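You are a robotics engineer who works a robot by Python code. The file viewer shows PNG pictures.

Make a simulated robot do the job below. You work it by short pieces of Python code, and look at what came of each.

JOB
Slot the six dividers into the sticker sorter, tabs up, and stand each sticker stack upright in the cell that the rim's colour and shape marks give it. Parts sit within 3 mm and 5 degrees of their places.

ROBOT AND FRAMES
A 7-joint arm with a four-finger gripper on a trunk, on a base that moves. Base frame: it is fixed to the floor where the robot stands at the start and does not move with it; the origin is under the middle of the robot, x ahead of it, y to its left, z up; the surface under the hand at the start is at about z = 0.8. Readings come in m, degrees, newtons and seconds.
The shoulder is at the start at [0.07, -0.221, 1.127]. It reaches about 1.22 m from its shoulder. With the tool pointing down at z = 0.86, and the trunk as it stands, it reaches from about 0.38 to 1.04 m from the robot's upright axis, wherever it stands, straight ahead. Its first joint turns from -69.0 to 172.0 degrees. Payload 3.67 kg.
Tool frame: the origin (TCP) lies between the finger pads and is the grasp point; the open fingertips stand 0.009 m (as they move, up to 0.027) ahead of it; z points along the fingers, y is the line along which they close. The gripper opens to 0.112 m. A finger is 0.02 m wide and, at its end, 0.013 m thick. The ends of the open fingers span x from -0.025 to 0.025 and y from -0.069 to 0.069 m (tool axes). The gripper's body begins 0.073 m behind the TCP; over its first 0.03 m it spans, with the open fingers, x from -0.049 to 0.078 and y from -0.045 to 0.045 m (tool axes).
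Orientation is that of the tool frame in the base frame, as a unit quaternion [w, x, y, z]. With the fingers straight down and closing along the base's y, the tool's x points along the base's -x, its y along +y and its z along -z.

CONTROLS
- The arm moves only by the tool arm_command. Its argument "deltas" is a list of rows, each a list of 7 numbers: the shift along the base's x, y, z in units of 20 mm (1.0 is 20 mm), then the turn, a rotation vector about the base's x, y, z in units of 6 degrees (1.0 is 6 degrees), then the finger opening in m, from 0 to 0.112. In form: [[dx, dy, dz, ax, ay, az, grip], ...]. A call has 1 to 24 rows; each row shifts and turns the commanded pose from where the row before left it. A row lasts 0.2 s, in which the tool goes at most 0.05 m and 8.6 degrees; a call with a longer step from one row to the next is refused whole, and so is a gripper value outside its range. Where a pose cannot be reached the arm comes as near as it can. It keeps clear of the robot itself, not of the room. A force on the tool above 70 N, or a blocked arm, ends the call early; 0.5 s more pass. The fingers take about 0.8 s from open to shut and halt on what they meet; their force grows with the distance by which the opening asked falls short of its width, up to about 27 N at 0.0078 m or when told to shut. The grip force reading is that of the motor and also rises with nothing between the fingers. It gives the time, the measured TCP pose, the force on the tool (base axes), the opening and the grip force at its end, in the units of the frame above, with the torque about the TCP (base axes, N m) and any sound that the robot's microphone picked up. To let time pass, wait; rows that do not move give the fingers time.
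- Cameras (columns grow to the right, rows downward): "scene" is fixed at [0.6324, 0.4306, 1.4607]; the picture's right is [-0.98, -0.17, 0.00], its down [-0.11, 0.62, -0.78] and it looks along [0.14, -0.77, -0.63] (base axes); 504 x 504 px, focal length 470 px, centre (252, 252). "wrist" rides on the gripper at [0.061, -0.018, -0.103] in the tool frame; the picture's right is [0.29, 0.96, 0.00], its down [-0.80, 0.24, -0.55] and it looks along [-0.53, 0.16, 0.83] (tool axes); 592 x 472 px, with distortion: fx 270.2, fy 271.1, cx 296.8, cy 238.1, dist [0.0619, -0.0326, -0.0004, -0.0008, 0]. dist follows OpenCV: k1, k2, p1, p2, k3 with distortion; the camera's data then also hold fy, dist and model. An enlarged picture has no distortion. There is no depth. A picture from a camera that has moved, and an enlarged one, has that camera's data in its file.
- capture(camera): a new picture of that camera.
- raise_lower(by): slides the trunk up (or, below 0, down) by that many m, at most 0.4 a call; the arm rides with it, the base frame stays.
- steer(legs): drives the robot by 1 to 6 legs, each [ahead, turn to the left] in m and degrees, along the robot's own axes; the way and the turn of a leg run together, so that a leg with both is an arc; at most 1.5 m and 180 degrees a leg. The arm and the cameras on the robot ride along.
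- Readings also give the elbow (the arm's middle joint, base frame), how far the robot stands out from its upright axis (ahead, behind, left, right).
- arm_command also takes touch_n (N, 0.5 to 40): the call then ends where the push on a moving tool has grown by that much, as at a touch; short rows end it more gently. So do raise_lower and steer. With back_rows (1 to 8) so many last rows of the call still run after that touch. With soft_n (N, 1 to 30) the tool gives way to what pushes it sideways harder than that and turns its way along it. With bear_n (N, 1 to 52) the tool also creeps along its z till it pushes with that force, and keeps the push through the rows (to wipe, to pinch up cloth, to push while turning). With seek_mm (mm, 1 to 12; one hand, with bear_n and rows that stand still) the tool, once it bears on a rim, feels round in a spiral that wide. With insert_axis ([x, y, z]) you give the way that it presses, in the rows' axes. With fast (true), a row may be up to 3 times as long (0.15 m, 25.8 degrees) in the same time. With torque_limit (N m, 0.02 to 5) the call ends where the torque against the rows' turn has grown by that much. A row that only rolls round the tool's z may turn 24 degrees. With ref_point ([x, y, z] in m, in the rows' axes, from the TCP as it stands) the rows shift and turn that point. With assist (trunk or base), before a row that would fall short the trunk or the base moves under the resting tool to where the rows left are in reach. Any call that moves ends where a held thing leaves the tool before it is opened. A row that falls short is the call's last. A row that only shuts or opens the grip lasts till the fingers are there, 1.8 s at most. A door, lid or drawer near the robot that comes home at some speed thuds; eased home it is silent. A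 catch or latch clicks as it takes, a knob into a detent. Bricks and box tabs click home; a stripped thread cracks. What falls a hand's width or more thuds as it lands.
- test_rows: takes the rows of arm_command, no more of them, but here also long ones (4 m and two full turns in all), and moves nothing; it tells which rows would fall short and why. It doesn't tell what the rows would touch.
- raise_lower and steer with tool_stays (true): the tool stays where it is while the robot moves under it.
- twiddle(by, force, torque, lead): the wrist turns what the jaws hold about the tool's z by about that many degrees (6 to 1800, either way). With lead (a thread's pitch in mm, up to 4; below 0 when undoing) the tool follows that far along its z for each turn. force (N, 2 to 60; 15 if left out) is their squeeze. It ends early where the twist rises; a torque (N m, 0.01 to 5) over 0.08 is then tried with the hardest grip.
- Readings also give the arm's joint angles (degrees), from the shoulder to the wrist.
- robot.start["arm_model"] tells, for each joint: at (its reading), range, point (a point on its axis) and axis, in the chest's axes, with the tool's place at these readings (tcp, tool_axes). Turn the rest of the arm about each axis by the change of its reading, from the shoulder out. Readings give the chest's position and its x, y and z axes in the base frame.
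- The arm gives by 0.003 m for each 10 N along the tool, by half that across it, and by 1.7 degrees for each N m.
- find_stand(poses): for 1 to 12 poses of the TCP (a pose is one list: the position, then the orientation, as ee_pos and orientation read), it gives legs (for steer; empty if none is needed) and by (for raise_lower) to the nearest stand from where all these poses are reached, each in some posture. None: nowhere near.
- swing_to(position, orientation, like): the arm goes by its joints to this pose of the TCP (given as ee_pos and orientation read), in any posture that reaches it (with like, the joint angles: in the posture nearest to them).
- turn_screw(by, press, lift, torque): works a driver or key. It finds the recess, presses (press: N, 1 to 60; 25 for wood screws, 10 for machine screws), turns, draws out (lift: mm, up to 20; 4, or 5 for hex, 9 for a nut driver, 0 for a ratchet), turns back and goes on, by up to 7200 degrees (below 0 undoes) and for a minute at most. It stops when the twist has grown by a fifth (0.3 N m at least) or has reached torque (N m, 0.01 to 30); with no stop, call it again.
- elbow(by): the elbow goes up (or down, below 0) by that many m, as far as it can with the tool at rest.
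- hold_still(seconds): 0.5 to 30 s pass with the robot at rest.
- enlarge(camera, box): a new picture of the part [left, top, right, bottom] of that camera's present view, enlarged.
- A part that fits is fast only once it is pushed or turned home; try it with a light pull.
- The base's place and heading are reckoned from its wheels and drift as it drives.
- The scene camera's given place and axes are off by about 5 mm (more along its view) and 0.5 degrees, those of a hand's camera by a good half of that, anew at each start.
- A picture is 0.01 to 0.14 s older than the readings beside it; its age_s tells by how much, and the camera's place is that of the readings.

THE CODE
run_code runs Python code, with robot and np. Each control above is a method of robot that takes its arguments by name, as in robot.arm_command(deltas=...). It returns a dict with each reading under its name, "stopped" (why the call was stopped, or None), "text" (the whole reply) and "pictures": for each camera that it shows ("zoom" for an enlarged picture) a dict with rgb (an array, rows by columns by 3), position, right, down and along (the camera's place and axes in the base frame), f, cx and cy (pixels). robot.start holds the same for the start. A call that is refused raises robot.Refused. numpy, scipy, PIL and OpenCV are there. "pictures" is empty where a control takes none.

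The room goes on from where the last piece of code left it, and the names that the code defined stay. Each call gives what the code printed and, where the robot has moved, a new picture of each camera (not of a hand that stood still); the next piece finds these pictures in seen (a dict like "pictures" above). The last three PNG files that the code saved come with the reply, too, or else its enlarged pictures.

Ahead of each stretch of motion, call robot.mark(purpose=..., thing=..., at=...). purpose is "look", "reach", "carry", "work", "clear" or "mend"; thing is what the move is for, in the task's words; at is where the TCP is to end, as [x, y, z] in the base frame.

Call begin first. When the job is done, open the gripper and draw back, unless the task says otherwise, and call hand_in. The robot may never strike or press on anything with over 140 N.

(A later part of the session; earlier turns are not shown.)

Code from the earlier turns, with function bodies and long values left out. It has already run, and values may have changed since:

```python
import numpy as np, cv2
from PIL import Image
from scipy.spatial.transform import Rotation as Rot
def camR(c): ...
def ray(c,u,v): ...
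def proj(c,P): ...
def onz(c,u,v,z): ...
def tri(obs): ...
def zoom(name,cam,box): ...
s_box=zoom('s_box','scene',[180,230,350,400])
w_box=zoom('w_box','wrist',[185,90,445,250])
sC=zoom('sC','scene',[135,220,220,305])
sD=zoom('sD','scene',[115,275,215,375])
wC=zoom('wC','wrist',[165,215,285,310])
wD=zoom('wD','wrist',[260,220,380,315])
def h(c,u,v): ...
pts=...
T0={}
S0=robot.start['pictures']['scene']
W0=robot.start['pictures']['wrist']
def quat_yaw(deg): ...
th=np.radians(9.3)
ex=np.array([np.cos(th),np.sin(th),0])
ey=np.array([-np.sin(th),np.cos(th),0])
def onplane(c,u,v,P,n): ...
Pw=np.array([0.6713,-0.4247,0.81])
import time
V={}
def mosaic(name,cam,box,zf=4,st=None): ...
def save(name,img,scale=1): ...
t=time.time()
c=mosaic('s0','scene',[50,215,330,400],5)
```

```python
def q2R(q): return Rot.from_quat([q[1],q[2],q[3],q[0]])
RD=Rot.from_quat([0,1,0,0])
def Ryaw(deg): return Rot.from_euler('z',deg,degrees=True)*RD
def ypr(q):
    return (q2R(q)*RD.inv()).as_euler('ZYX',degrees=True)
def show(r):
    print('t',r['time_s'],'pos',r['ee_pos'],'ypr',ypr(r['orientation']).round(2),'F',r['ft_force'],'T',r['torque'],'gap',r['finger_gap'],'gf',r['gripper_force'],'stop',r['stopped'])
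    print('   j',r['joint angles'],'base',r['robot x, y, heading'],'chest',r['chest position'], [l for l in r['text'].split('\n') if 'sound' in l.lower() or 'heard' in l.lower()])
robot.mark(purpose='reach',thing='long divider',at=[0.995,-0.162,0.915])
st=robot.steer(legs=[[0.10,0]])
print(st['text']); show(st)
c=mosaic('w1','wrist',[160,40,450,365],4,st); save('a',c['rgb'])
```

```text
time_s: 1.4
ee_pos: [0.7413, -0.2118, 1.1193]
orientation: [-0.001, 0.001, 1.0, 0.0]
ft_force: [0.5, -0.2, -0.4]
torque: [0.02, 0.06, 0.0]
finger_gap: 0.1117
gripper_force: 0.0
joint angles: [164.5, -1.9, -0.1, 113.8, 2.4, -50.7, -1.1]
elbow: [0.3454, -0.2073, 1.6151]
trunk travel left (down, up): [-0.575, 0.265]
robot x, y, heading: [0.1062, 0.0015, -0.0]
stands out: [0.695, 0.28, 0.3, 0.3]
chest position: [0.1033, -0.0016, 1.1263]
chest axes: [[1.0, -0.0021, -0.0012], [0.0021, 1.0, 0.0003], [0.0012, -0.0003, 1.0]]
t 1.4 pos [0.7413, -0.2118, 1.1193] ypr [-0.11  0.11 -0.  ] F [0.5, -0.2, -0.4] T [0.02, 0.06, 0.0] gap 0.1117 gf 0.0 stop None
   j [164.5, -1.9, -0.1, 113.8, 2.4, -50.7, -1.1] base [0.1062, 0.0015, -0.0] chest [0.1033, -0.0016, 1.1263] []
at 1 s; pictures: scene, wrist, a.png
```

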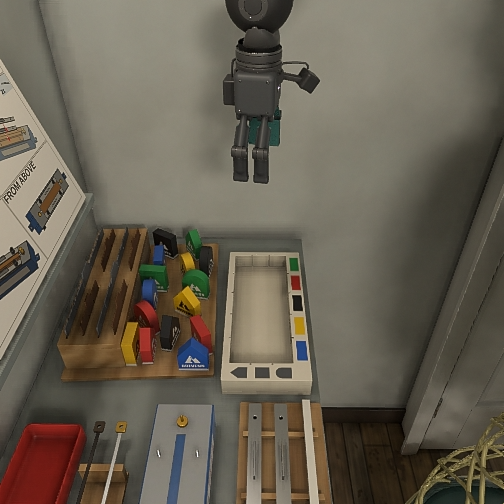

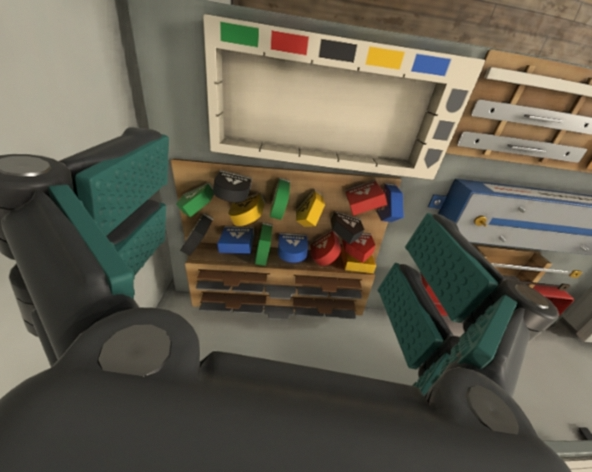

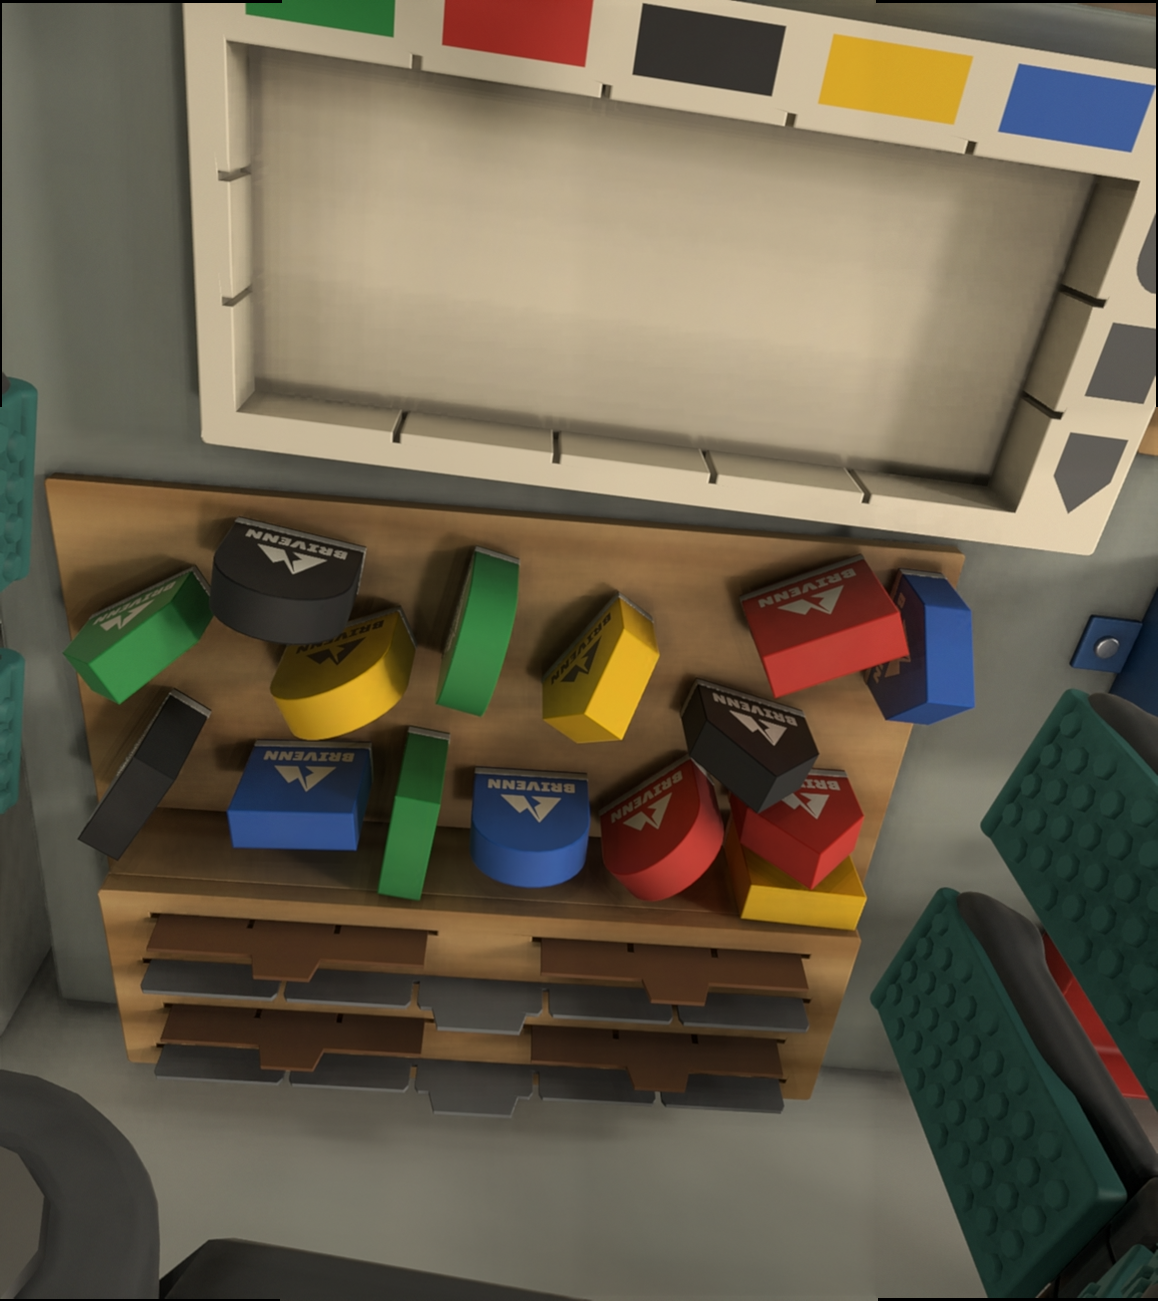

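```python
c=mosaic('w1','wrist',[165,5,490,330],4,st)
def rows_through(p0,R0,g0,wps,vmax=0.042,wmax=7.5,nmin=2,tail=0,n=None,ease=True,blend=0.0):
    # wps: list of (pos,Rot,grip); a smooth timed path through them
    P=[np.array(p0,float)]+[np.array(w[0],float) for w in wps]; Rs=[R0]+[w[1] for w in wps]; G=[g0]+[w[2] for w in wps]
    L=[max(np.linalg.norm(P[i+1]-P[i])/vmax,np.degrees((Rs[i+1]*Rs[i].inv()).magnitude())/wmax,1e-3) for i in range(len(wps))]
    S=np.concatenate([[0],np.cumsum(L)])
    def at(s):
        i=min(np.searchsorted(S,s,side='right')-1,len(L)-1); a=(s-S[i])/L[i]
        return P[i]+a*(P[i+1]-P[i]), Rot.from_rotvec(a*(Rs[i+1]*Rs[i].inv()).as_rotvec())*Rs[i], G[i]+a*(G[i+1]-G[i])
    if n is None: n=max(nmin,int(np.ceil(S[-1]+(1.4 if ease else 0))))
    w=np.ones(n)
    if ease and n>=3:
        w[0]=0.5; w[-1]=0.35
        if n>=5: w[-2]=0.8
    ss=np.cumsum(w)/w.sum()*S[-1]
    rows=[];pp,RR=P[0],R0
    for s in ss:
        p,R,g=at(min(s,S[-1]))
        rows.append([*((p-pp)/0.02),*(np.degrees((R*RR.inv()).as_rotvec())/6),float(np.clip(g,0,0.112))]); pp,RR=p,R
    rows+=[[0,0,0,0,0,0,G[-1]]]*tail
    return [[float(x) for x in r] for r in rows]
CUR={'g':0.112}
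LOG=[]
def go(wps,frm=None,g0=None,vmax=0.042,wmax=7.5,nmin=2,tail=0,n=None,ease=True,**kw):
    global st
    p0,R0=(np.array(st['ee_pos']),q2R(st['orientation'])) if frm is None else frm
    rows=rows_through(p0,R0,CUR['g'] if g0 is None else g0,wps,vmax,wmax,nmin,tail,n,ease)
    st=robot.arm_command(deltas=rows,**kw); CUR['g']=wps[-1][2]; CUR['p']=np.array(wps[-1][0],float); CUR['R']=wps[-1][1]
    LOG.append({k:v for k,v in st.items() if k!='pictures'})
    show(st); print('   rows',len(rows),'err mm',((np.array(st['ee_pos'])-CUR['p'])*1000).round(2),'deg',np.degrees((q2R(st['orientation'])*CUR['R'].inv()).as_rotvec()).round(2))
    return st
go([([0.85,-0.17,1.05],Ryaw(-42),0.06)])
print(st['text'])
```

```text
t 3.3 pos [0.8488, -0.1708, 1.0507] ypr [-41.94  -0.08  -0.21] F [0.0, 0.7, 0.9] T [-0.02, -0.01, 0.01] gap 0.0596 gf 0.0 stop None
   j [149.8, -12.3, -5.2, 100.6, 17.0, -50.9, 32.7] base [0.0986, -0.0002, 0.0] chest [0.1012, -0.0007, 1.1273] []
   rows 7 err mm [-1.2 -0.8  0.7] deg [-0.21  0.08  0.06]
time_s: 3.3
ee_pos: [0.8488, -0.1708, 1.0507]
orientation: [0.0, 0.358, 0.934, -0.002]
ft_force: [0.0, 0.7, 0.9]
torque: [-0.02, -0.01, 0.01]
finger_gap: 0.0596
gripper_force: 0.0
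joint angles: [149.8, -12.3, -5.2, 100.6, 17.0, -50.9, 32.7]
elbow: [0.4581, -0.1161, 1.5463]
joints allow a turn about the tool's z of: [0.0, -260.0]
trunk travel left (down, up): [-0.575, 0.265]
robot x, y, heading: [0.0986, -0.0002, 0.0]
stands out: [0.808, 0.28, 0.3, 0.302]
chest position: [0.1012, -0.0007, 1.1273]
chest axes: [[1.0, -0.0022, 0.0001], [0.0022, 1.0, 0.0002], [-0.0001, -0.0002, 1.0]]
at 3 s; pictures: scene, wrist, 065_zoom.png, 066_zoom.png, 067_zoom.png
```

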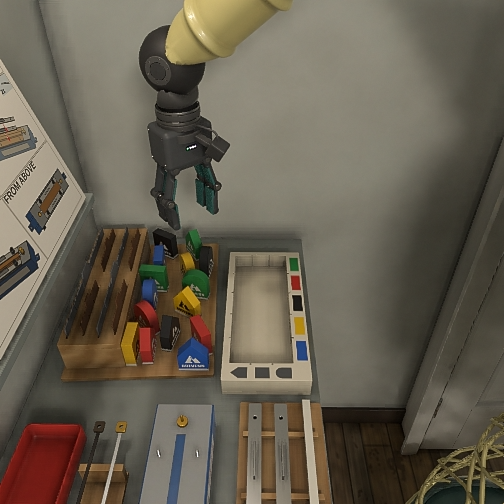

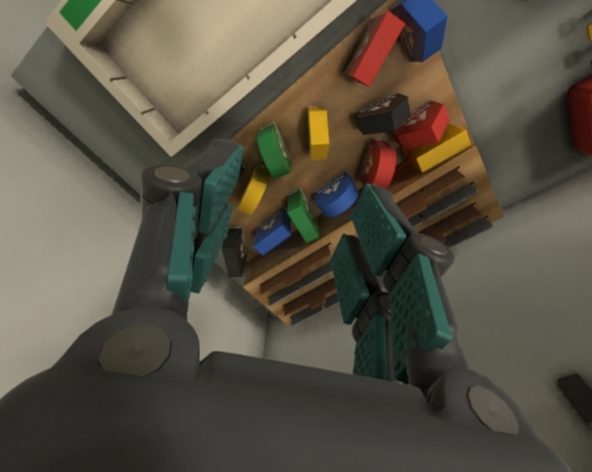

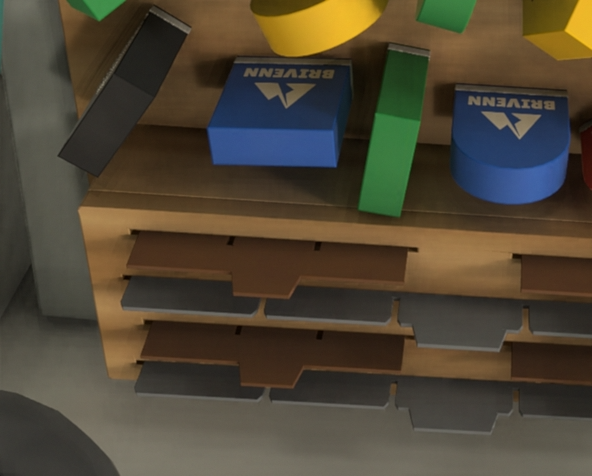

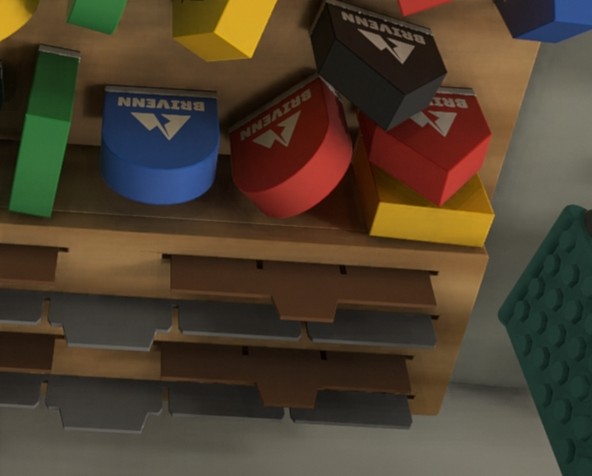

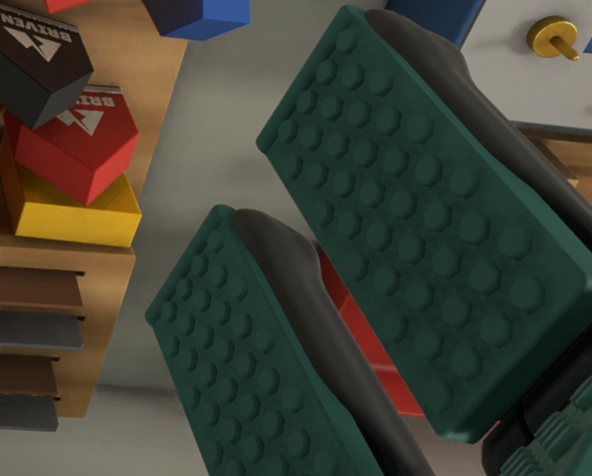

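```python
c=mosaic('w2','wrist',[40,0,510,330],4,st); save('a',c['rgb'],0.75)
c=mosaic('s2','scene',[135,95,240,235],6,st); save('b',c['rgb'])
for k in ('w0','w1','w2'):
    c=V[k];R=q2R(c['q']).as_matrix()
    print(k,R.T@(c['position']-c['ee']),(camR(c)@R).round(4).tolist())
print(robot.test_rows(deltas=[[(0.995-0.85)/.02,0,-3,0,0,-36.3/6,0.03],[0,0,-4,0,0,0,0.03]])['text'])
```

```text
w0 [ 0.0604 -0.0175 -0.1035] [[0.2875, 0.9578, 0.0001], [-0.7967, 0.2392, -0.555], [-0.5316, 0.1595, 0.8319]]
w1 [ 0.0603 -0.0182 -0.104 ] [[0.288, 0.9576, 0.0], [-0.7973, 0.2398, -0.5538], [-0.5304, 0.1595, 0.8326]]
w2 [ 0.0617 -0.0166 -0.1039] [[0.2859, 0.9583, 0.0013], [-0.7985, 0.2389, -0.5526], [-0.5298, 0.1569, 0.8335]]
every row is in reach
at 3 s; pictures: scene, wrist, a.png, b.png
```

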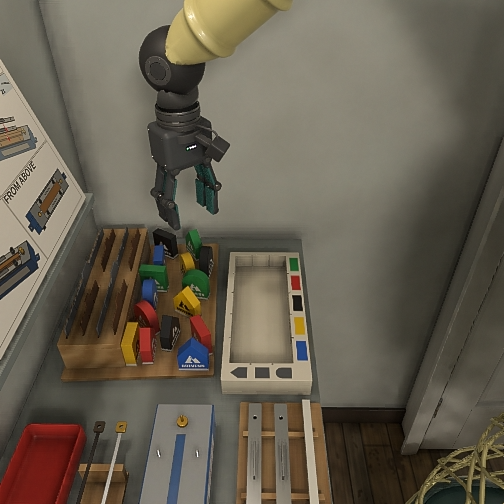

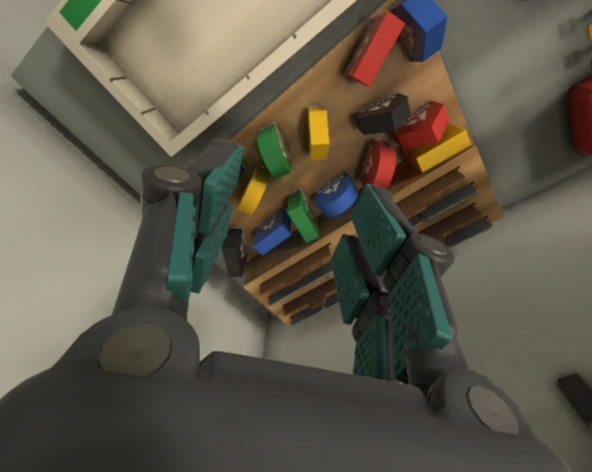

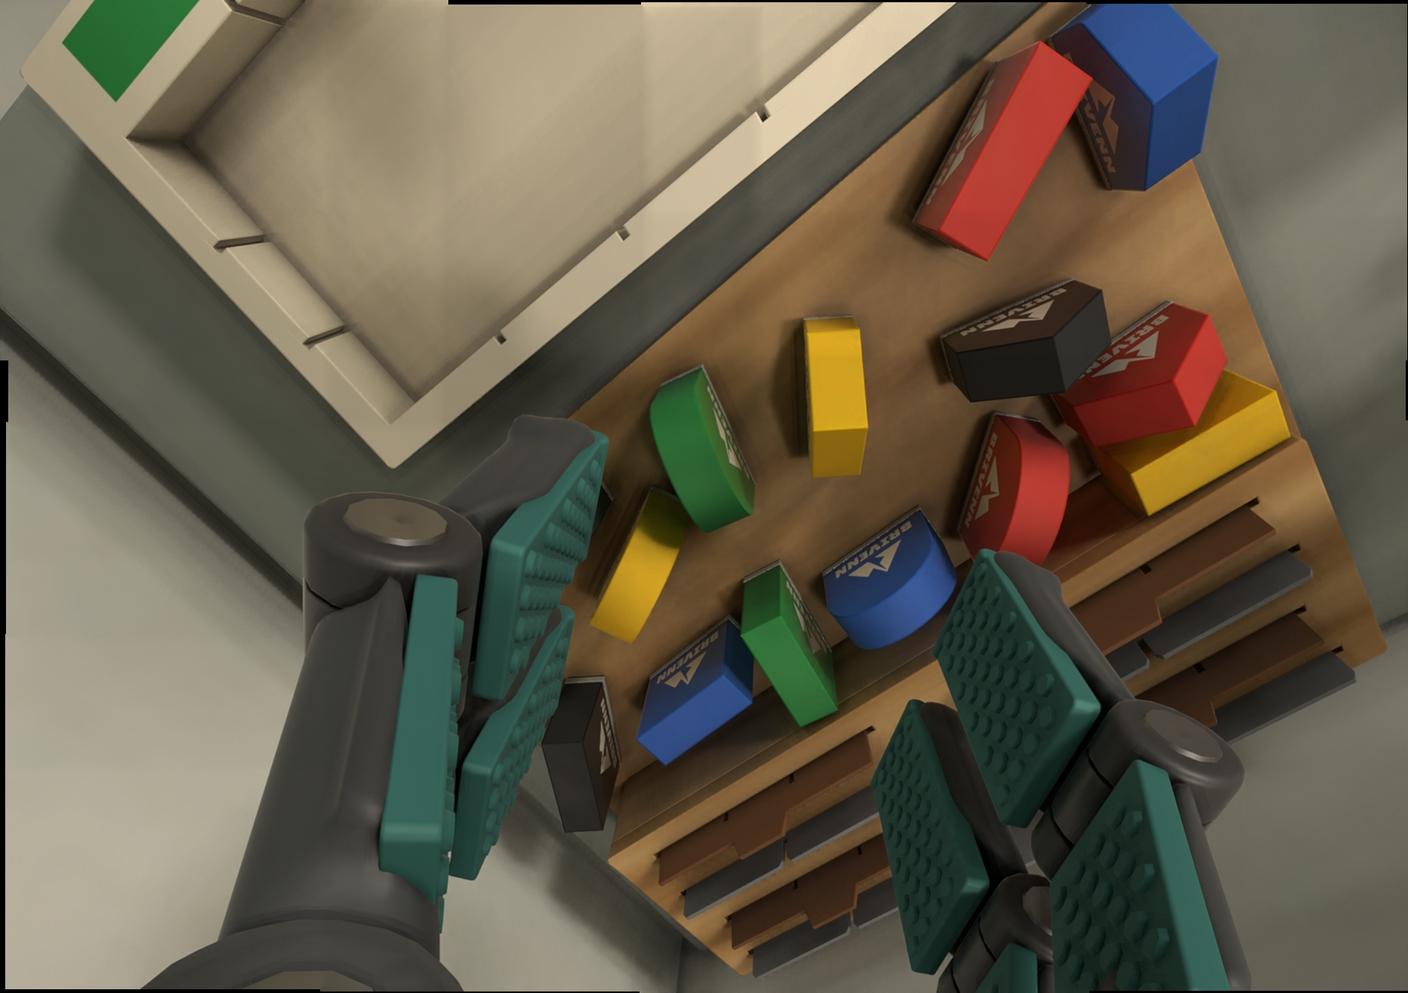

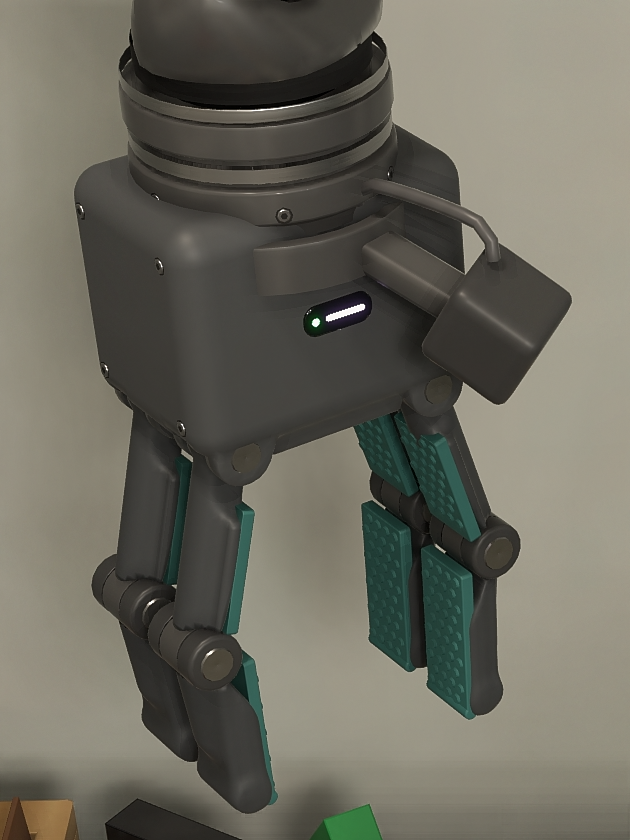

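```python
from scipy.ndimage import map_coordinates, gaussian_filter
from scipy.spatial import ConvexHull
COL=['green','red','black','yellow','blue']; SH=['round','square','house']
PR={}   # parameters
PR.update(bx=0.7257,by=-0.1766,byaw=9.2,bz=0.8485,ba=0.0515,bb=0.137,pv=0.0552,pu=0.035,cu0=-0.0738,cu1=-0.0565,cl=0.0215,sq0=0.1435,sq1=0.1635,sqw=0.0115,sw=0.0015,sd=0.004,bfloor=0.818,dec=0.0003)
PR.update(W=0.049,T=0.0175,Hs=0.054,Hh=0.064,Hsh=0.0335,Hr=0.058,zt=0.8205)
PR.update(LL=0.281,LS=0.1095,dtop=0.898,dtab=0.0112,dth=0.002,tabL=0.0167,tabS=0.0106,tabsl=0.004,rz=0.880)
def mid(*k): return np.mean([T0[a] for a in k],0)
def ang(a,b): d=T0[b]-T0[a]; return np.degrees(np.arctan2(d[1],d[0]))
# stack yaw: direction of the face normal (thickness axis)
init={'black_square':(mid('ksq1','ksq2','ksq3','ksq4'),ang('ksq2','ksq3')+90),'blue_square':(mid('bsq1','bsq2','bsq3','bsq4'),ang('bsq2','bsq3')+90),
'green_square':(mid('gsq1','gsq2','gsq3','gsq4'),ang('gsq1','gsq2')+90),'yellow_square':(mid('ysq1','ysq2','ysq3','ysq4'),ang('ysq2','ysq3')+90),
'red_square':(mid('rsq1','rsq2','rsq3','rsq4'),ang('rsq2','rsq3')+90),'green_house':(mid('gh1','gh2'),ang('gh1','gh2')),'blue_house':(mid('bh1','bh2'),ang('bh1','bh2')-6),
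'red_house':(mid('rh1','rh2'),ang('rh1','rh2')),'black_house':(mid('kh1','kh2'),ang('kh1','kh2')),'yellow_house':(mid('yh1','yh2'),ang('yh1','yh2'))}
def frombase(c,a,b,wide):
    A=onz(c,*a,0.8205);B=onz(c,*b,0.8205); d=(B-A)/np.linalg.norm(B-A); n=np.array([-d[1],d[0],0]); m=(A+B)/2
    if n@(m-c['position'])<0: n=-n
    return (m+n*0.0087,np.degrees(np.arctan2(n[1],n[0]))) if wide else (m+n*0.0245,np.degrees(np.arctan2(d[1],d[0])))
w0=V['w0']
init['black_round']=frombase(w0,(201,515),(316,537),1); init['green_round']=frombase(w0,(414,538),(453,547),0)
init['blue_round']=frombase(w0,(419,716),(521,720),1); init['yellow_round']=frombase(w0,(348,587),(361,617),0); init['red_round']=frombase(w0,(535,749),(607,710),1)
for k,(p,a) in init.items():
    PR[k+'_x'],PR[k+'_y'],PR[k+'_a']=p[0],p[1],(a+90)%180-90; print(k,p[:2],round(PR[k+'_a'],1))
STK=list(init)
DV={'L1':(0.9951,-0.162),'L2':(1.0447,-0.1518),'S1R':(0.9567,-0.0902),'S2R':(1.0066,-0.0798),'S1L':(0.9887,-0.243),'S2L':(1.039,-0.2325)}
for k,p in DV.items(): PR[k+'_x'],PR[k+'_y'],PR[k+'_a'],PR[k+'_t']=p[0],p[1],11.7,0.0
PR.update(rx=0.9275,ry=-0.0174,ryaw=11.7)
def frame(x,y,a,z=0):
    c,s=np.cos(np.radians(a)),np.sin(np.radians(a)); return np.array([[c,-s,0],[s,c,0],[0,0,1]]),np.array([x,y,z])
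def seg(a,b,n,m=0.12):
    a=np.array(a,float);b=np.array(b,float); t=np.linspace(m,1-m,n)[:,None] if n>1 else np.array([[0.5]])
    return a+t*(b-a),np.tile((b-a)/np.linalg.norm(b-a),(n,1))
def cat(L): return np.vstack([l[0] for l in L]),np.vstack([l[1] for l in L])
def rect(u0,u1,v0,v1,z,nu,nv): return [seg((u0,v0,z),(u1,v0,z),nu),seg((u0,v1,z),(u1,v1,z),nu),seg((u0,v0,z),(u0,v1,z),nv),seg((u1,v0,z),(u1,v1,z),nv)]
def box_edges(p):
    L=[]
    for i in range(5):
        vc=p['pv']*(i-2); L+=rect(p['cu0'],p['cu1'],vc-p['cl'],vc+p['cl'],p['dec'],4,6)
        v0,v1=vc-p['pv']/2+0.003,vc+p['pv']/2-0.003
        L+=[seg((s*p['ba'],v0,0),(s*p['ba'],v1,0),6) for s in (-1,1)]
    for j in range(3):
        uc=p['pu']*(j-1); L+=[seg((uc-0.014,s*p['bb'],0),(uc+0.014,s*p['bb'],0),6) for s in (-1,1)]
    L+=rect(-p['sqw'],p['sqw'],p['sq0'],p['sq1'],p['dec'],4,4)
    P,Tn=cat(L);R,t=frame(p['bx'],p['by'],p['byaw'],p['bz']); return P@R.T+t,Tn@R.T
def profile(p,shape):
    w=p['W']/2
    if shape=='square': return np.array([(-w,0),(w,0),(w,p['Hs']),(-w,p['Hs'])])
    if shape=='house': return np.array([(-w,0),(w,0),(w,p['Hsh']),(0,p['Hh']),(-w,p['Hsh'])])
    a=np.linspace(0,np.pi,13); return np.vstack([[(-w,0),(w,0)],np.stack([w*np.cos(a),p['Hr']-w+w*np.sin(a)],1)])
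def stack_frame(p,k): return frame(p[k+'_x'],p[k+'_y'],p[k+'_a'],p.get(k+'_z',p['zt']))
def stack_edges(p,k):
    sh=k.split('_')[1]; pr=profile(p,sh); t=p['T']/2; L=[]
    for i in range(1,len(pr)):
        a,b=pr[i].copy(),pr[(i+1)%len(pr)].copy()
        if a[1]==0:a[1]=0.005
        if b[1]==0:b[1]=0.005
        arc=sh=='round' and 1<i<len(pr)-1
        for s in (-t,t):
            if arc:
                an=(i-1.5)*np.pi/12; w=p['W']/2
                L.append((np.array([[s,w*np.cos(an),p['Hr']-w+w*np.sin(an)]]),np.array([[0,-np.sin(an),np.cos(an)]])))
            else: L.append(seg((s,*a),(s,*b),5))
        if sh!='round' and i>1: L.append(seg((-t,*pr[i]),(t,*pr[i]),4,0.2))
    P,Tn=cat(L);R,t=stack_frame(p,k); return P@R.T+t,Tn@R.T
def stack_verts(p,k):
    pr=profile(p,k.split('_')[1]);t=p['T']/2;R,o=stack_frame(p,k)
    return np.array([(s,*a) for a in pr for s in (-t,t)])@R.T+o
def div_frame(p,k):
    R,t=frame(p[k+'_x'],p[k+'_y'],p[k+'_a'],p.get(k+'_z',p['dtop']))
    return R@Rot.from_euler('yx',[p[k+'_t'],p.get(k+'_r',0)],degrees=True).as_matrix(),t
def div_edges(p,k):
    L=[];t=p['dth']/2;lg=k[0]=='L';hl=(p['LL'] if lg else p['LS'])/2;tb=p['tabL'] if lg else p['tabS'];sl=p['tabsl']
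    for s in (-t,t):
        L.append(seg((s,-tb,p['dtab']),(s,tb,p['dtab']),5))
        for e in (-1,1):
            L.append(seg((s,e*tb,p['dtab']),(s,e*(tb+sl),0),3,0.25))
            L.append(seg((s,e*hl,-0.003),(s,e*hl,-0.017),4))
            if lg: L+=[seg((s,e*0.033,0),(s,e*0.078,0),6),seg((s,e*0.088,0),(s,e*0.136,0),6)]
            else: L.append(seg((s,e*0.016,0),(s,e*hl,0),6))
    P,Tn=cat(L);R,t=div_frame(p,k); return P@R.T+t,Tn@R.T
def boxv(u0,u1,v0,v1,z0,z1): return np.array([(u,v,z) for u in (u0,u1) for v in (v0,v1) for z in (z0,z1)])
def div_solids(p,k):
    t=p['dth']/2;lg=k[0]=='L';hl=(p['LL'] if lg else p['LS'])/2;tb=p['tabL'] if lg else p['tabS'];R,o=div_frame(p,k)
    tab=np.array([(s,e*w,z) for s in (-t,t) for e in (-1,1) for w,z in ((tb,p['dtab']),(tb+p['tabsl'],0))])
    return [boxv(-t,t,-hl,hl,-0.03,0)@R.T+o,tab@R.T+o]
def rack_solid(p):
    R,o=frame(p['rx'],p['ry'],p['ryaw']); return boxv(0,0.103,-0.311,0,0.82,p['rz'])@R.T+o
def edges(p,k): return box_edges(p) if k=='box' else (stack_edges(p,k) if k in STK else div_edges(p,k))
def solids(p,objs):
    S=[rack_solid(p)]
    for k in objs:
        if k in STK: S.append(stack_verts(p,k))
        elif k in DV: S+=div_solids(p,k)
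    return [ConvexHull(s).equations for s in S]
def visible(o,P,SS,eps=0.0003):
    vis=np.ones(len(P),bool); D=P-o
    for E in SS:
        n=E[:,:3];d=E[:,3]+eps; a=o@n.T+d; b=D@n.T
        with np.errstate(divide='ignore',invalid='ignore'): tt=-a/b
        tin=np.where(b<0,tt,-np.inf).max(1); tout=np.where(b>0,tt,np.inf).min(1)
        vis&=~((tin<tout)&(tin<1)&(tout>0))
    return vis
for n_ in ('m','s'):
    for a in ('tx','ty','tz','rx','ry','rz'): PR[n_+'_'+a]=0.0
RM0=None
def camfix(p,name):
    c=V[name];R=camR(c);o=np.array(c['position'],float)
    g=lambda pre:(np.array([p.get(pre+'_t'+a,0) for a in 'xyz']),Rot.from_rotvec(np.radians([p.get(pre+'_r'+a,0) for a in 'xyz'])).as_matrix())
    if c['cam']=='wrist':
        Rt=R.T@RM0      # tool axes in base from the camera's given axes
        t,dR=g('m'); o=o+Rt@t; R=R@Rt@dR.T@Rt.T
        t,dR=g(name); o=o+t; R=R@dR.T
    else:
        t,dR=g('s'); o=o+t; R=R@dR.T
    fs=1+p.get('f_'+c['cam'],0)
    return dict(rgb=c['rgb'],position=o,right=R[0],down=R[1],along=R[2],f=c['f']*fs,cx=c['cx'],cy=c['cy'])
RM0=camR(V['w0'])@RD.as_matrix()
def fproj(c,P):
    q=(P-c['position'])@np.array([c['right'],c['down'],c['along']]).T
    return q[:,:2]/q[:,2:]*c['f']+[c['cx'],c['cy']]
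def overlay(name,objs,p=None,box=None,scale=1,out='a',M=None):
    p=p or PR;c=camfix(p,name);img=c['rgb'];SS=solids(p,objs)
    l,t,r,b=box or (0,0,img.shape[1],img.shape[0]); img=np.array(Image.fromarray(img[t:b,l:r]).resize((int((r-l)*scale),int((b-t)*scale)),Image.BICUBIC))
    for k in objs:
        P,Tn=edges(p,k);v=visible(c['position'],P,SS)
        for A,B in zip(fproj(c,P[v]-Tn[v]*0.0012),fproj(c,P[v]+Tn[v]*0.0012)):
            A=((A-[l,t]+0.5)*scale-0.5)*16;B=((B-[l,t]+0.5)*scale-0.5)*16
            if np.abs(A).max()<1e6: cv2.line(img,tuple(int(x) for x in A),tuple(int(x) for x in B),(255,0,255),1,cv2.LINE_AA,4)
    save(out,img)
ALL=['box']+STK+list(DV)
overlay('w0',ALL,out='a');overlay('s0',ALL,out='b');overlay('w2',ALL,out='c',scale=0.75)
```

```text
black_square [ 0.9526 -0.3167] 68.5
blue_square [ 0.9438 -0.2529] 15.9
green_square [ 0.9397 -0.2073] -85.8
yellow_square [ 0.9224 -0.0445] 10.6
red_square [ 0.8129 -0.081 ] 38.5
green_house [ 0.8921 -0.3257] 43.3
blue_house [ 0.8148 -0.038 ] -80.6
red_house [ 0.8979 -0.0523] 12.8
black_house [ 0.8701 -0.0848] -1.1
yellow_house [ 0.8581 -0.1533] 72.2
black_round [ 0.857 -0.276] 3.7
green_round [ 0.8593 -0.2019] -88.7
blue_round [ 0.9364 -0.1598] 13.7
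yellow_round [ 0.8887 -0.2502] 31.2
red_round [ 0.9264 -0.1058] 52.7
at 3 s; pictures: a.png, b.png, c.png
```

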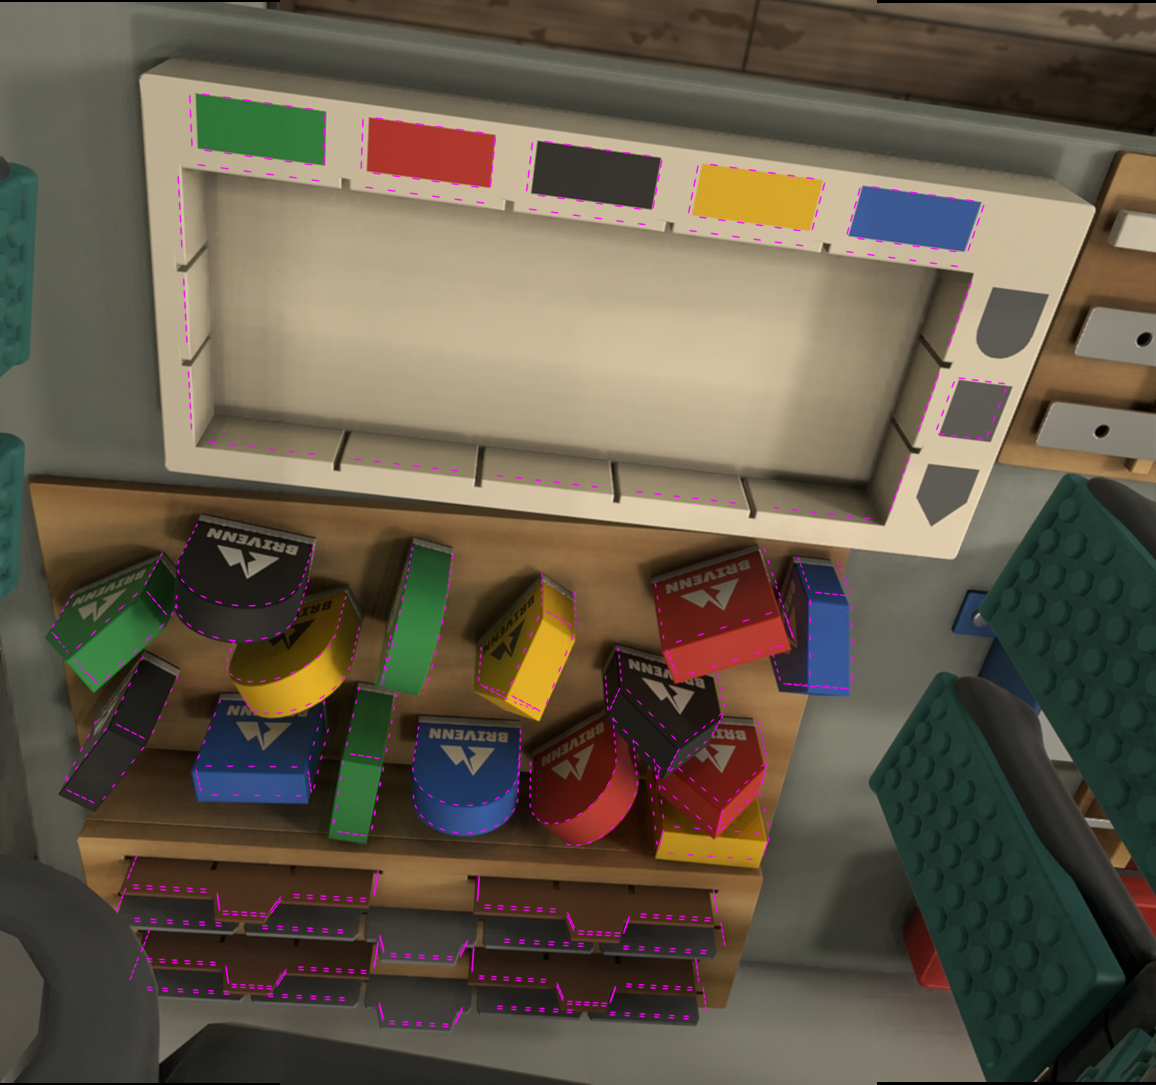

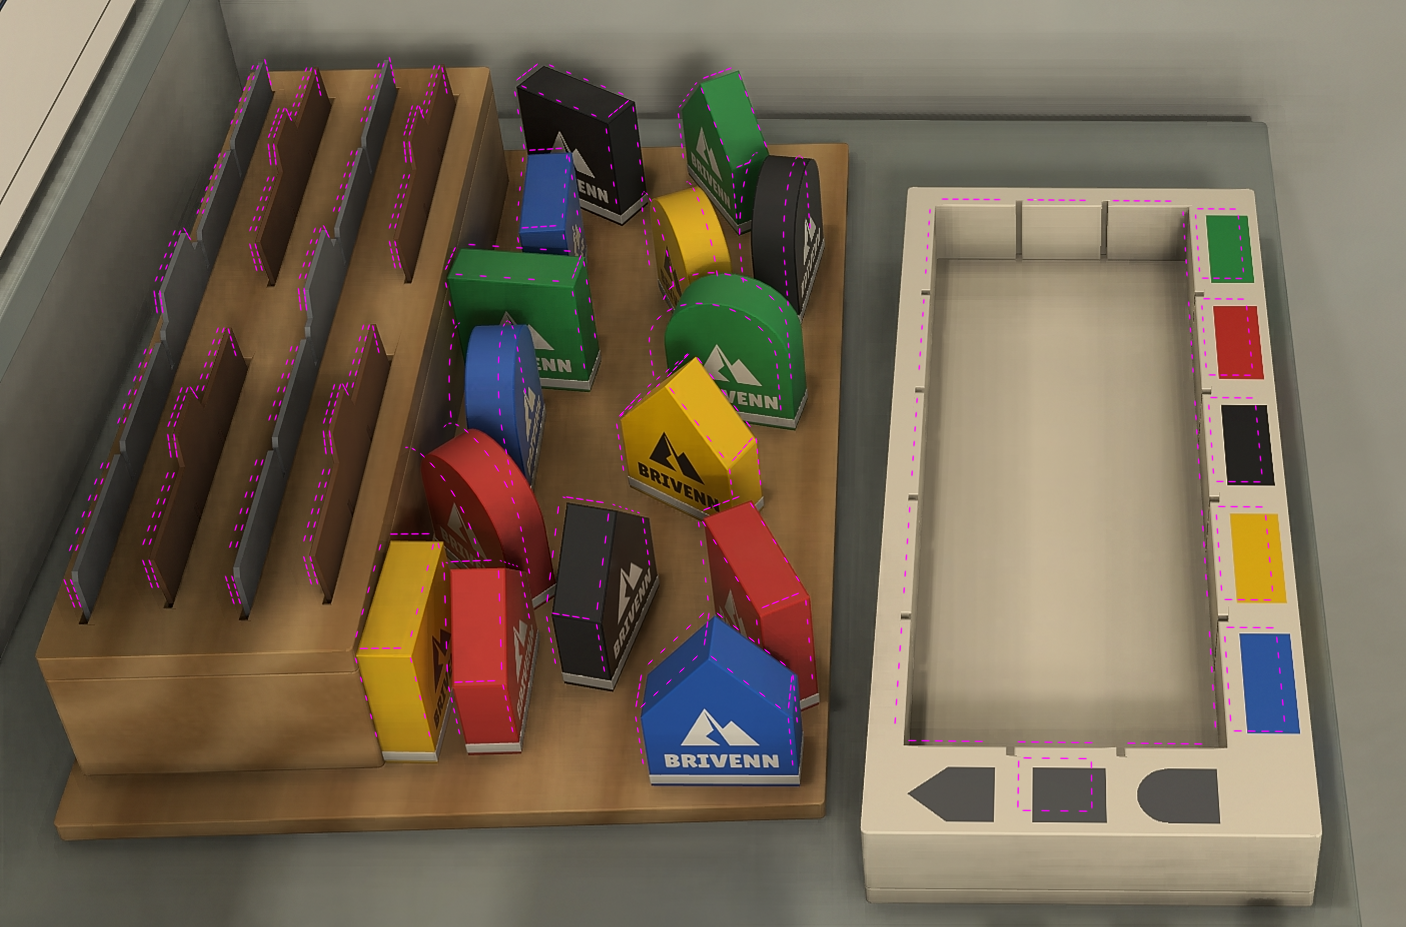

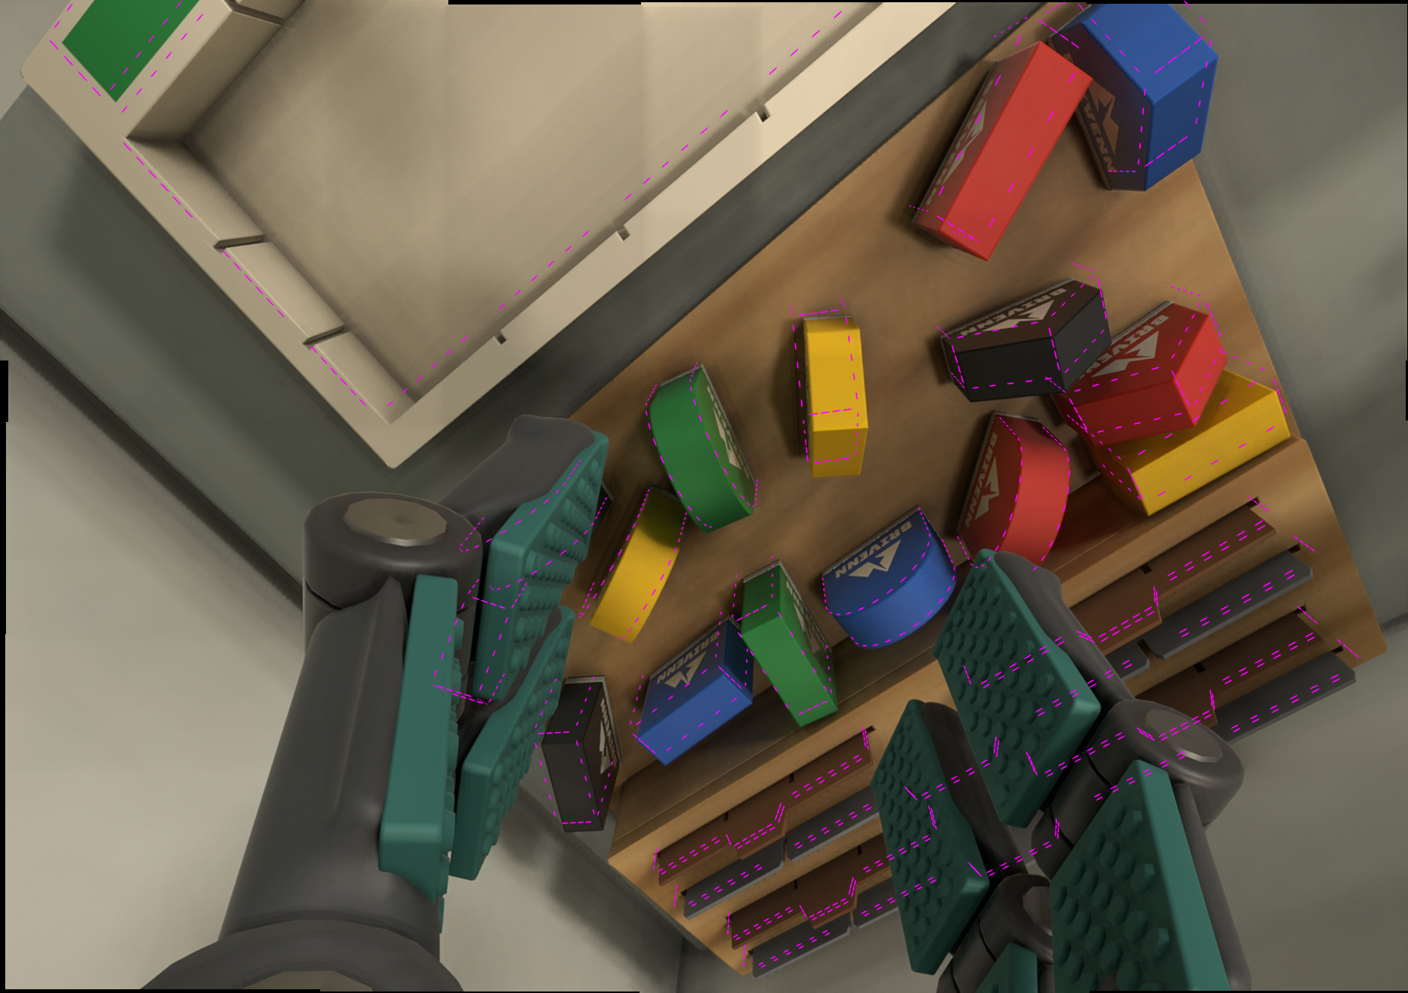

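```python
def prep(name):
    c=V[name]
    if 'sm' not in c:
        c['sm']=cv2.GaussianBlur(np.sqrt(c['rgb'].astype(np.float32)+8)*16,(0,0),0.9)
        c['ok']=cv2.erode((c['rgb'].max(2)>0).astype(np.uint8),np.ones((9,9),np.uint8),borderValue=0)
    return c
def setmask(name,polys,s=1.0):
    c=prep(name)
    for q in polys: cv2.fillPoly(c['ok'],[np.array(np.array(q)*s,np.int32)],0)
def findedges(name,c,P,Tn,r,thr=1.6):
    v=prep(name); uv=fproj(c,P); d=fproj(c,P+Tn*1e-4)-uv; ln=np.linalg.norm(d,axis=1); d/=ln[:,None]+1e-12; n=np.stack([-d[:,1],d[:,0]],1)
    H,W=v['ok'].shape; ins=(uv[:,0]>3)&(uv[:,0]<W-4)&(uv[:,1]>3)&(uv[:,1]<H-4)&((P-c['position'])@c['along']>0.02)&(ln>0.02)
    ins[ins]&=v['ok'][uv[ins,1].astype(int),uv[ins,0].astype(int)]>0
    s=np.arange(-r-1.5,r+1.51,0.5); idx=np.where(ins)[0]
    if len(idx)==0: return idx,np.zeros((0,2)),np.zeros((0,2))
    prof=0
    for a in (-3,-1.5,0,1.5,3):
        X=(uv[idx,None,:]+s[None,:,None]*n[idx,None,:]+a*d[idx,None,:]).astype(np.float32)
        prof=prof+cv2.remap(v['sm'],X[...,0],X[...,1],cv2.INTER_CUBIC,borderMode=cv2.BORDER_REPLICATE)/5
    g=np.linalg.norm(prof[:,2:]-prof[:,:-2],axis=2)/np.sqrt(3); s=s[1:-1]
    pk=(g[:,1:-1]>=g[:,:-2])&(g[:,1:-1]>g[:,2:])&(g[:,1:-1]>thr)
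    sc=np.where(pk,np.sqrt(g[:,1:-1])*np.exp(-0.5*(s[1:-1]/(0.6*r))**2),0); j=sc.argmax(1)+1; ok=sc.max(1)>0; i=np.arange(len(idx))
    den=g[i,j-1]-2*g[i,j]+g[i,j+1]; off=s[j]+0.25*(g[i,j-1]-g[i,j+1])/np.where(np.abs(den)>1e-9,den,-1)
    return idx[ok],(uv[idx]+off[:,None]*n[idx])[ok],n[idx][ok]
BOXP=['bx','by','byaw','bz','ba','bb','pv','pu','cu0','cu1','cl','sq0','sq1','sqw','dec']
STP=['W','T','Hs','Hh','Hsh','Hr','zt']; DVP=['LL','LS','dtop','dtab','dth','tabL','tabS','tabsl']
def isang(k): return k.endswith(('_a','_t','_r','yaw','_rx','_ry','_rz'))
def affects(k,o):
    if o=='box': return k in BOXP
    return k.startswith(o+'_') or (o in STK and k in STP) or (o in DV and k in DVP)
def fit(vo,free,prior,radii,p=None,clicks=(),verbose=True,sig=0.7,occl=None):
    # vo: {view:[objects]}; prior: {param:(mean,sd)}
    p=p if p is not None else PR
    for k in free: p.setdefault(k,0.0)
    for r in radii:
        objs=sorted(set(o for v in vo.values() for o in v)); E={o:edges(p,o) for o in objs}; B=[]
        for v,os_ in vo.items():
            c=camfix(p,v); SS=solids(p,(occl or {}).get(v,os_))
            for o in os_:
                P,Tn=E[o]; vi=np.where(visible(c['position'],P,SS))[0]
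                if len(vi)==0: continue
                i,tg,n=findedges(v,c,P[vi],Tn[vi],r)
                if len(i): B.append((v,o,vi[i],tg,n))
        def res(p,E,C,B): return [np.einsum('ij,ij->i',fproj(C[v],E[o][0][i])-tg,n) for v,o,i,tg,n in B]
        for it in range(2):
            E={o:edges(p,o) for o in objs}; C={v:camfix(p,v) for v in vo}; r0=res(p,E,C,B); offs=np.cumsum([0]+[len(x) for x in r0]); R0=np.concatenate(r0)
            J=np.zeros((len(R0),len(free)))
            for j,k in enumerate(free):
                e=1e-3 if isang(k) else 1e-6; q=dict(p); q[k]+=e
                ao=[o for o in objs if affects(k,o)]
                av=[] if ao else [v for v in vo if k.startswith(v+'_') or k=='f_'+V[v]['cam'] or k.startswith('m_' if V[v]['cam']=='wrist' else 's_')]
                E2=dict(E); E2.update({o:edges(q,o) for o in ao}); C2=dict(C); C2.update({v:camfix(q,v) for v in av})
                for bi,b in enumerate(B):
                    if b[1] in ao or b[0] in av: J[offs[bi]:offs[bi+1],j]=(res(q,E2,C2,[b])[0]-r0[bi])/e
            sc=max(0.5,r/5); w=1/(1+(R0/sc)**2)/sig**2
            A=J.T@(J*w[:,None]); g=J.T@(w*R0)
            for j,k in enumerate(free):
                m,sd=prior.get(k,(p[k],5 if isang(k) else 0.004)); A[j,j]+=1/sd**2; g[j]+=(p[k]-m)/sd**2
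            dx=-np.linalg.solve(A,g)
            for j,k in enumerate(free): p[k]+=dx[j]
    cov=np.linalg.inv(A); SD=dict(zip(free,np.sqrt(np.diag(cov))))
    if verbose:
        for v in vo:
            rr=np.concatenate([x for x,b in zip(r0,B) if b[0]==v]); print(v,len(rr),'med',np.median(np.abs(rr)).round(2),'in1',np.mean(np.abs(rr)<1).round(2),end=' | ')
        print()
    return SD
def pp(keys,SD=None,p=None):
    p=p or PR
    print('  '.join(f"{k}={p[k]*(1 if isang(k) else 1000):.2f}"+(f"({SD[k]*(1 if isang(k) else 1000):.2f})" if SD and k in SD else '') for k in keys))
def six(n): return [n+'_'+a for a in ('tx','ty','tz','rx','ry','rz')]
def pri(n,t,r): return {k:(0,r if isang(k) else t) for k in six(n)}
setmask('w2',[[(290,490),(440,485),(505,405),(620,425),(610,540),(580,640),(480,890),(450,993),(130,993)],[(980,538),(1065,565),(1140,690),(1255,750),(1260,993),(900,993),(862,780),(925,650)]],1/0.75)
setmask('w0',[[(0,840),(100,870),(168,980),(168,1085),(0,1085)]])
save('a',V['w1']['rgb'],0.5)
PRIOR={**pri('m',0.003,0.3),**pri('s',0.008,0.5),**pri('w0',0.002,0.15),**pri('w1',0.0004,0.08),**pri('w2',0.0004,0.08)}
PRIOR['w0_tz']=(0,0.0004);PRIOR['w0_rx']=PRIOR['w0_ry']=(0,0.08)
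SP=[k+s for k in STK for s in ('_x','_y','_a')]; DP=[k+s for k in DV for s in ('_x','_y','_a','_t')]
CAMP=six('m')+six('s')+six('w0')+six('w1')+six('w2')
BP=[k for k in BOXP if k not in ('pu','dec')]
t=time.time()
SD=fit({'w0':['box'],'w1':['box'],'s0':['box']},BP+six('s')+six('w0'),PRIOR,[16,12,8,5,3])
SD=fit({'w0':['box']+STK,'w1':['box']+STK,'s0':['box']+STK},BP+STP+SP+six('s')+six('w0'),PRIOR,[12,8,8,5,5,3])
SD=fit({'w0':['box']+STK,'w1':['box']+STK,'s0':['box']+STK,'w2':['box']+STK},BP+STP+SP+CAMP,PRIOR,[14,10,8,5,5,3])
print(time.time()-t); pp(BP+STP,SD); pp(CAMP,SD)
overlay('w1',ALL,out='a');overlay('s0',ALL,out='b');overlay('w2',ALL,out='c',scale=0.75)
```

```text
w0 182 med 0.32 in1 0.75 | w1 160 med 0.24 in1 0.83 | s0 160 med 0.23 in1 0.89 | 
w0 727 med 0.43 in1 0.81 | w1 667 med 0.68 in1 0.64 | s0 674 med 0.28 in1 0.92 | 
w0 745 med 0.24 in1 0.94 | w1 762 med 0.26 in1 0.92 | s0 692 med 0.18 in1 0.97 | w2 518 med 0.39 in1 0.88 | 
10.226266384124756
bx=727.36(0.83)  by=-174.12(0.83)  byaw=9.44(0.19)  bz=846.54(2.18)  ba=55.39(0.20)  bb=136.50(0.49)  pv=54.96(0.20)  cu0=-72.25(0.26)  cu1=-55.39(0.20)  cl=20.54(0.08)  sq0=144.66(0.53)  sq1=165.31(0.60)  sqw=13.82(0.09)  W=48.93(0.18)  T=17.60(0.07)  Hs=53.73(1.84)  Hh=63.59(1.84)  Hsh=34.23(1.85)  Hr=59.56(1.84)  zt=818.64(2.48)
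m_tx=-0.74(0.87)  m_ty=0.83(0.83)  m_tz=0.50(2.11)  m_rx=-0.12(0.05)  m_ry=0.23(0.05)  m_rz=-0.19(0.19)  s_tx=7.13(2.49)  s_ty=2.58(2.67)  s_tz=3.33(2.53)  s_rx=0.15(0.02)  s_ry=-0.05(0.03)  s_rz=0.00(0.19)  w0_tx=4.57(0.60)  w0_ty=-0.03(0.57)  w0_tz=-0.56(0.27)  w0_rx=-0.03(0.05)  w0_ry=0.08(0.05)  w0_rz=0.06(0.05)  w1_tx=-0.21(0.36)  w1_ty=0.05(0.36)  w1_tz=0.80(0.26)  w1_rx=-0.01(0.05)  w1_ry=-0.12(0.05)  w1_rz=0.02(0.05)  w2_tx=0.00(0.37)  w2_ty=-0.05(0.37)  w2_tz=-0.24(0.29)  w2_rx=0.07(0.05)  w2_ry=0.02(0.05)  w2_rz=-0.02(0.05)
at 3 s; pictures: a.png, b.png, c.png
```

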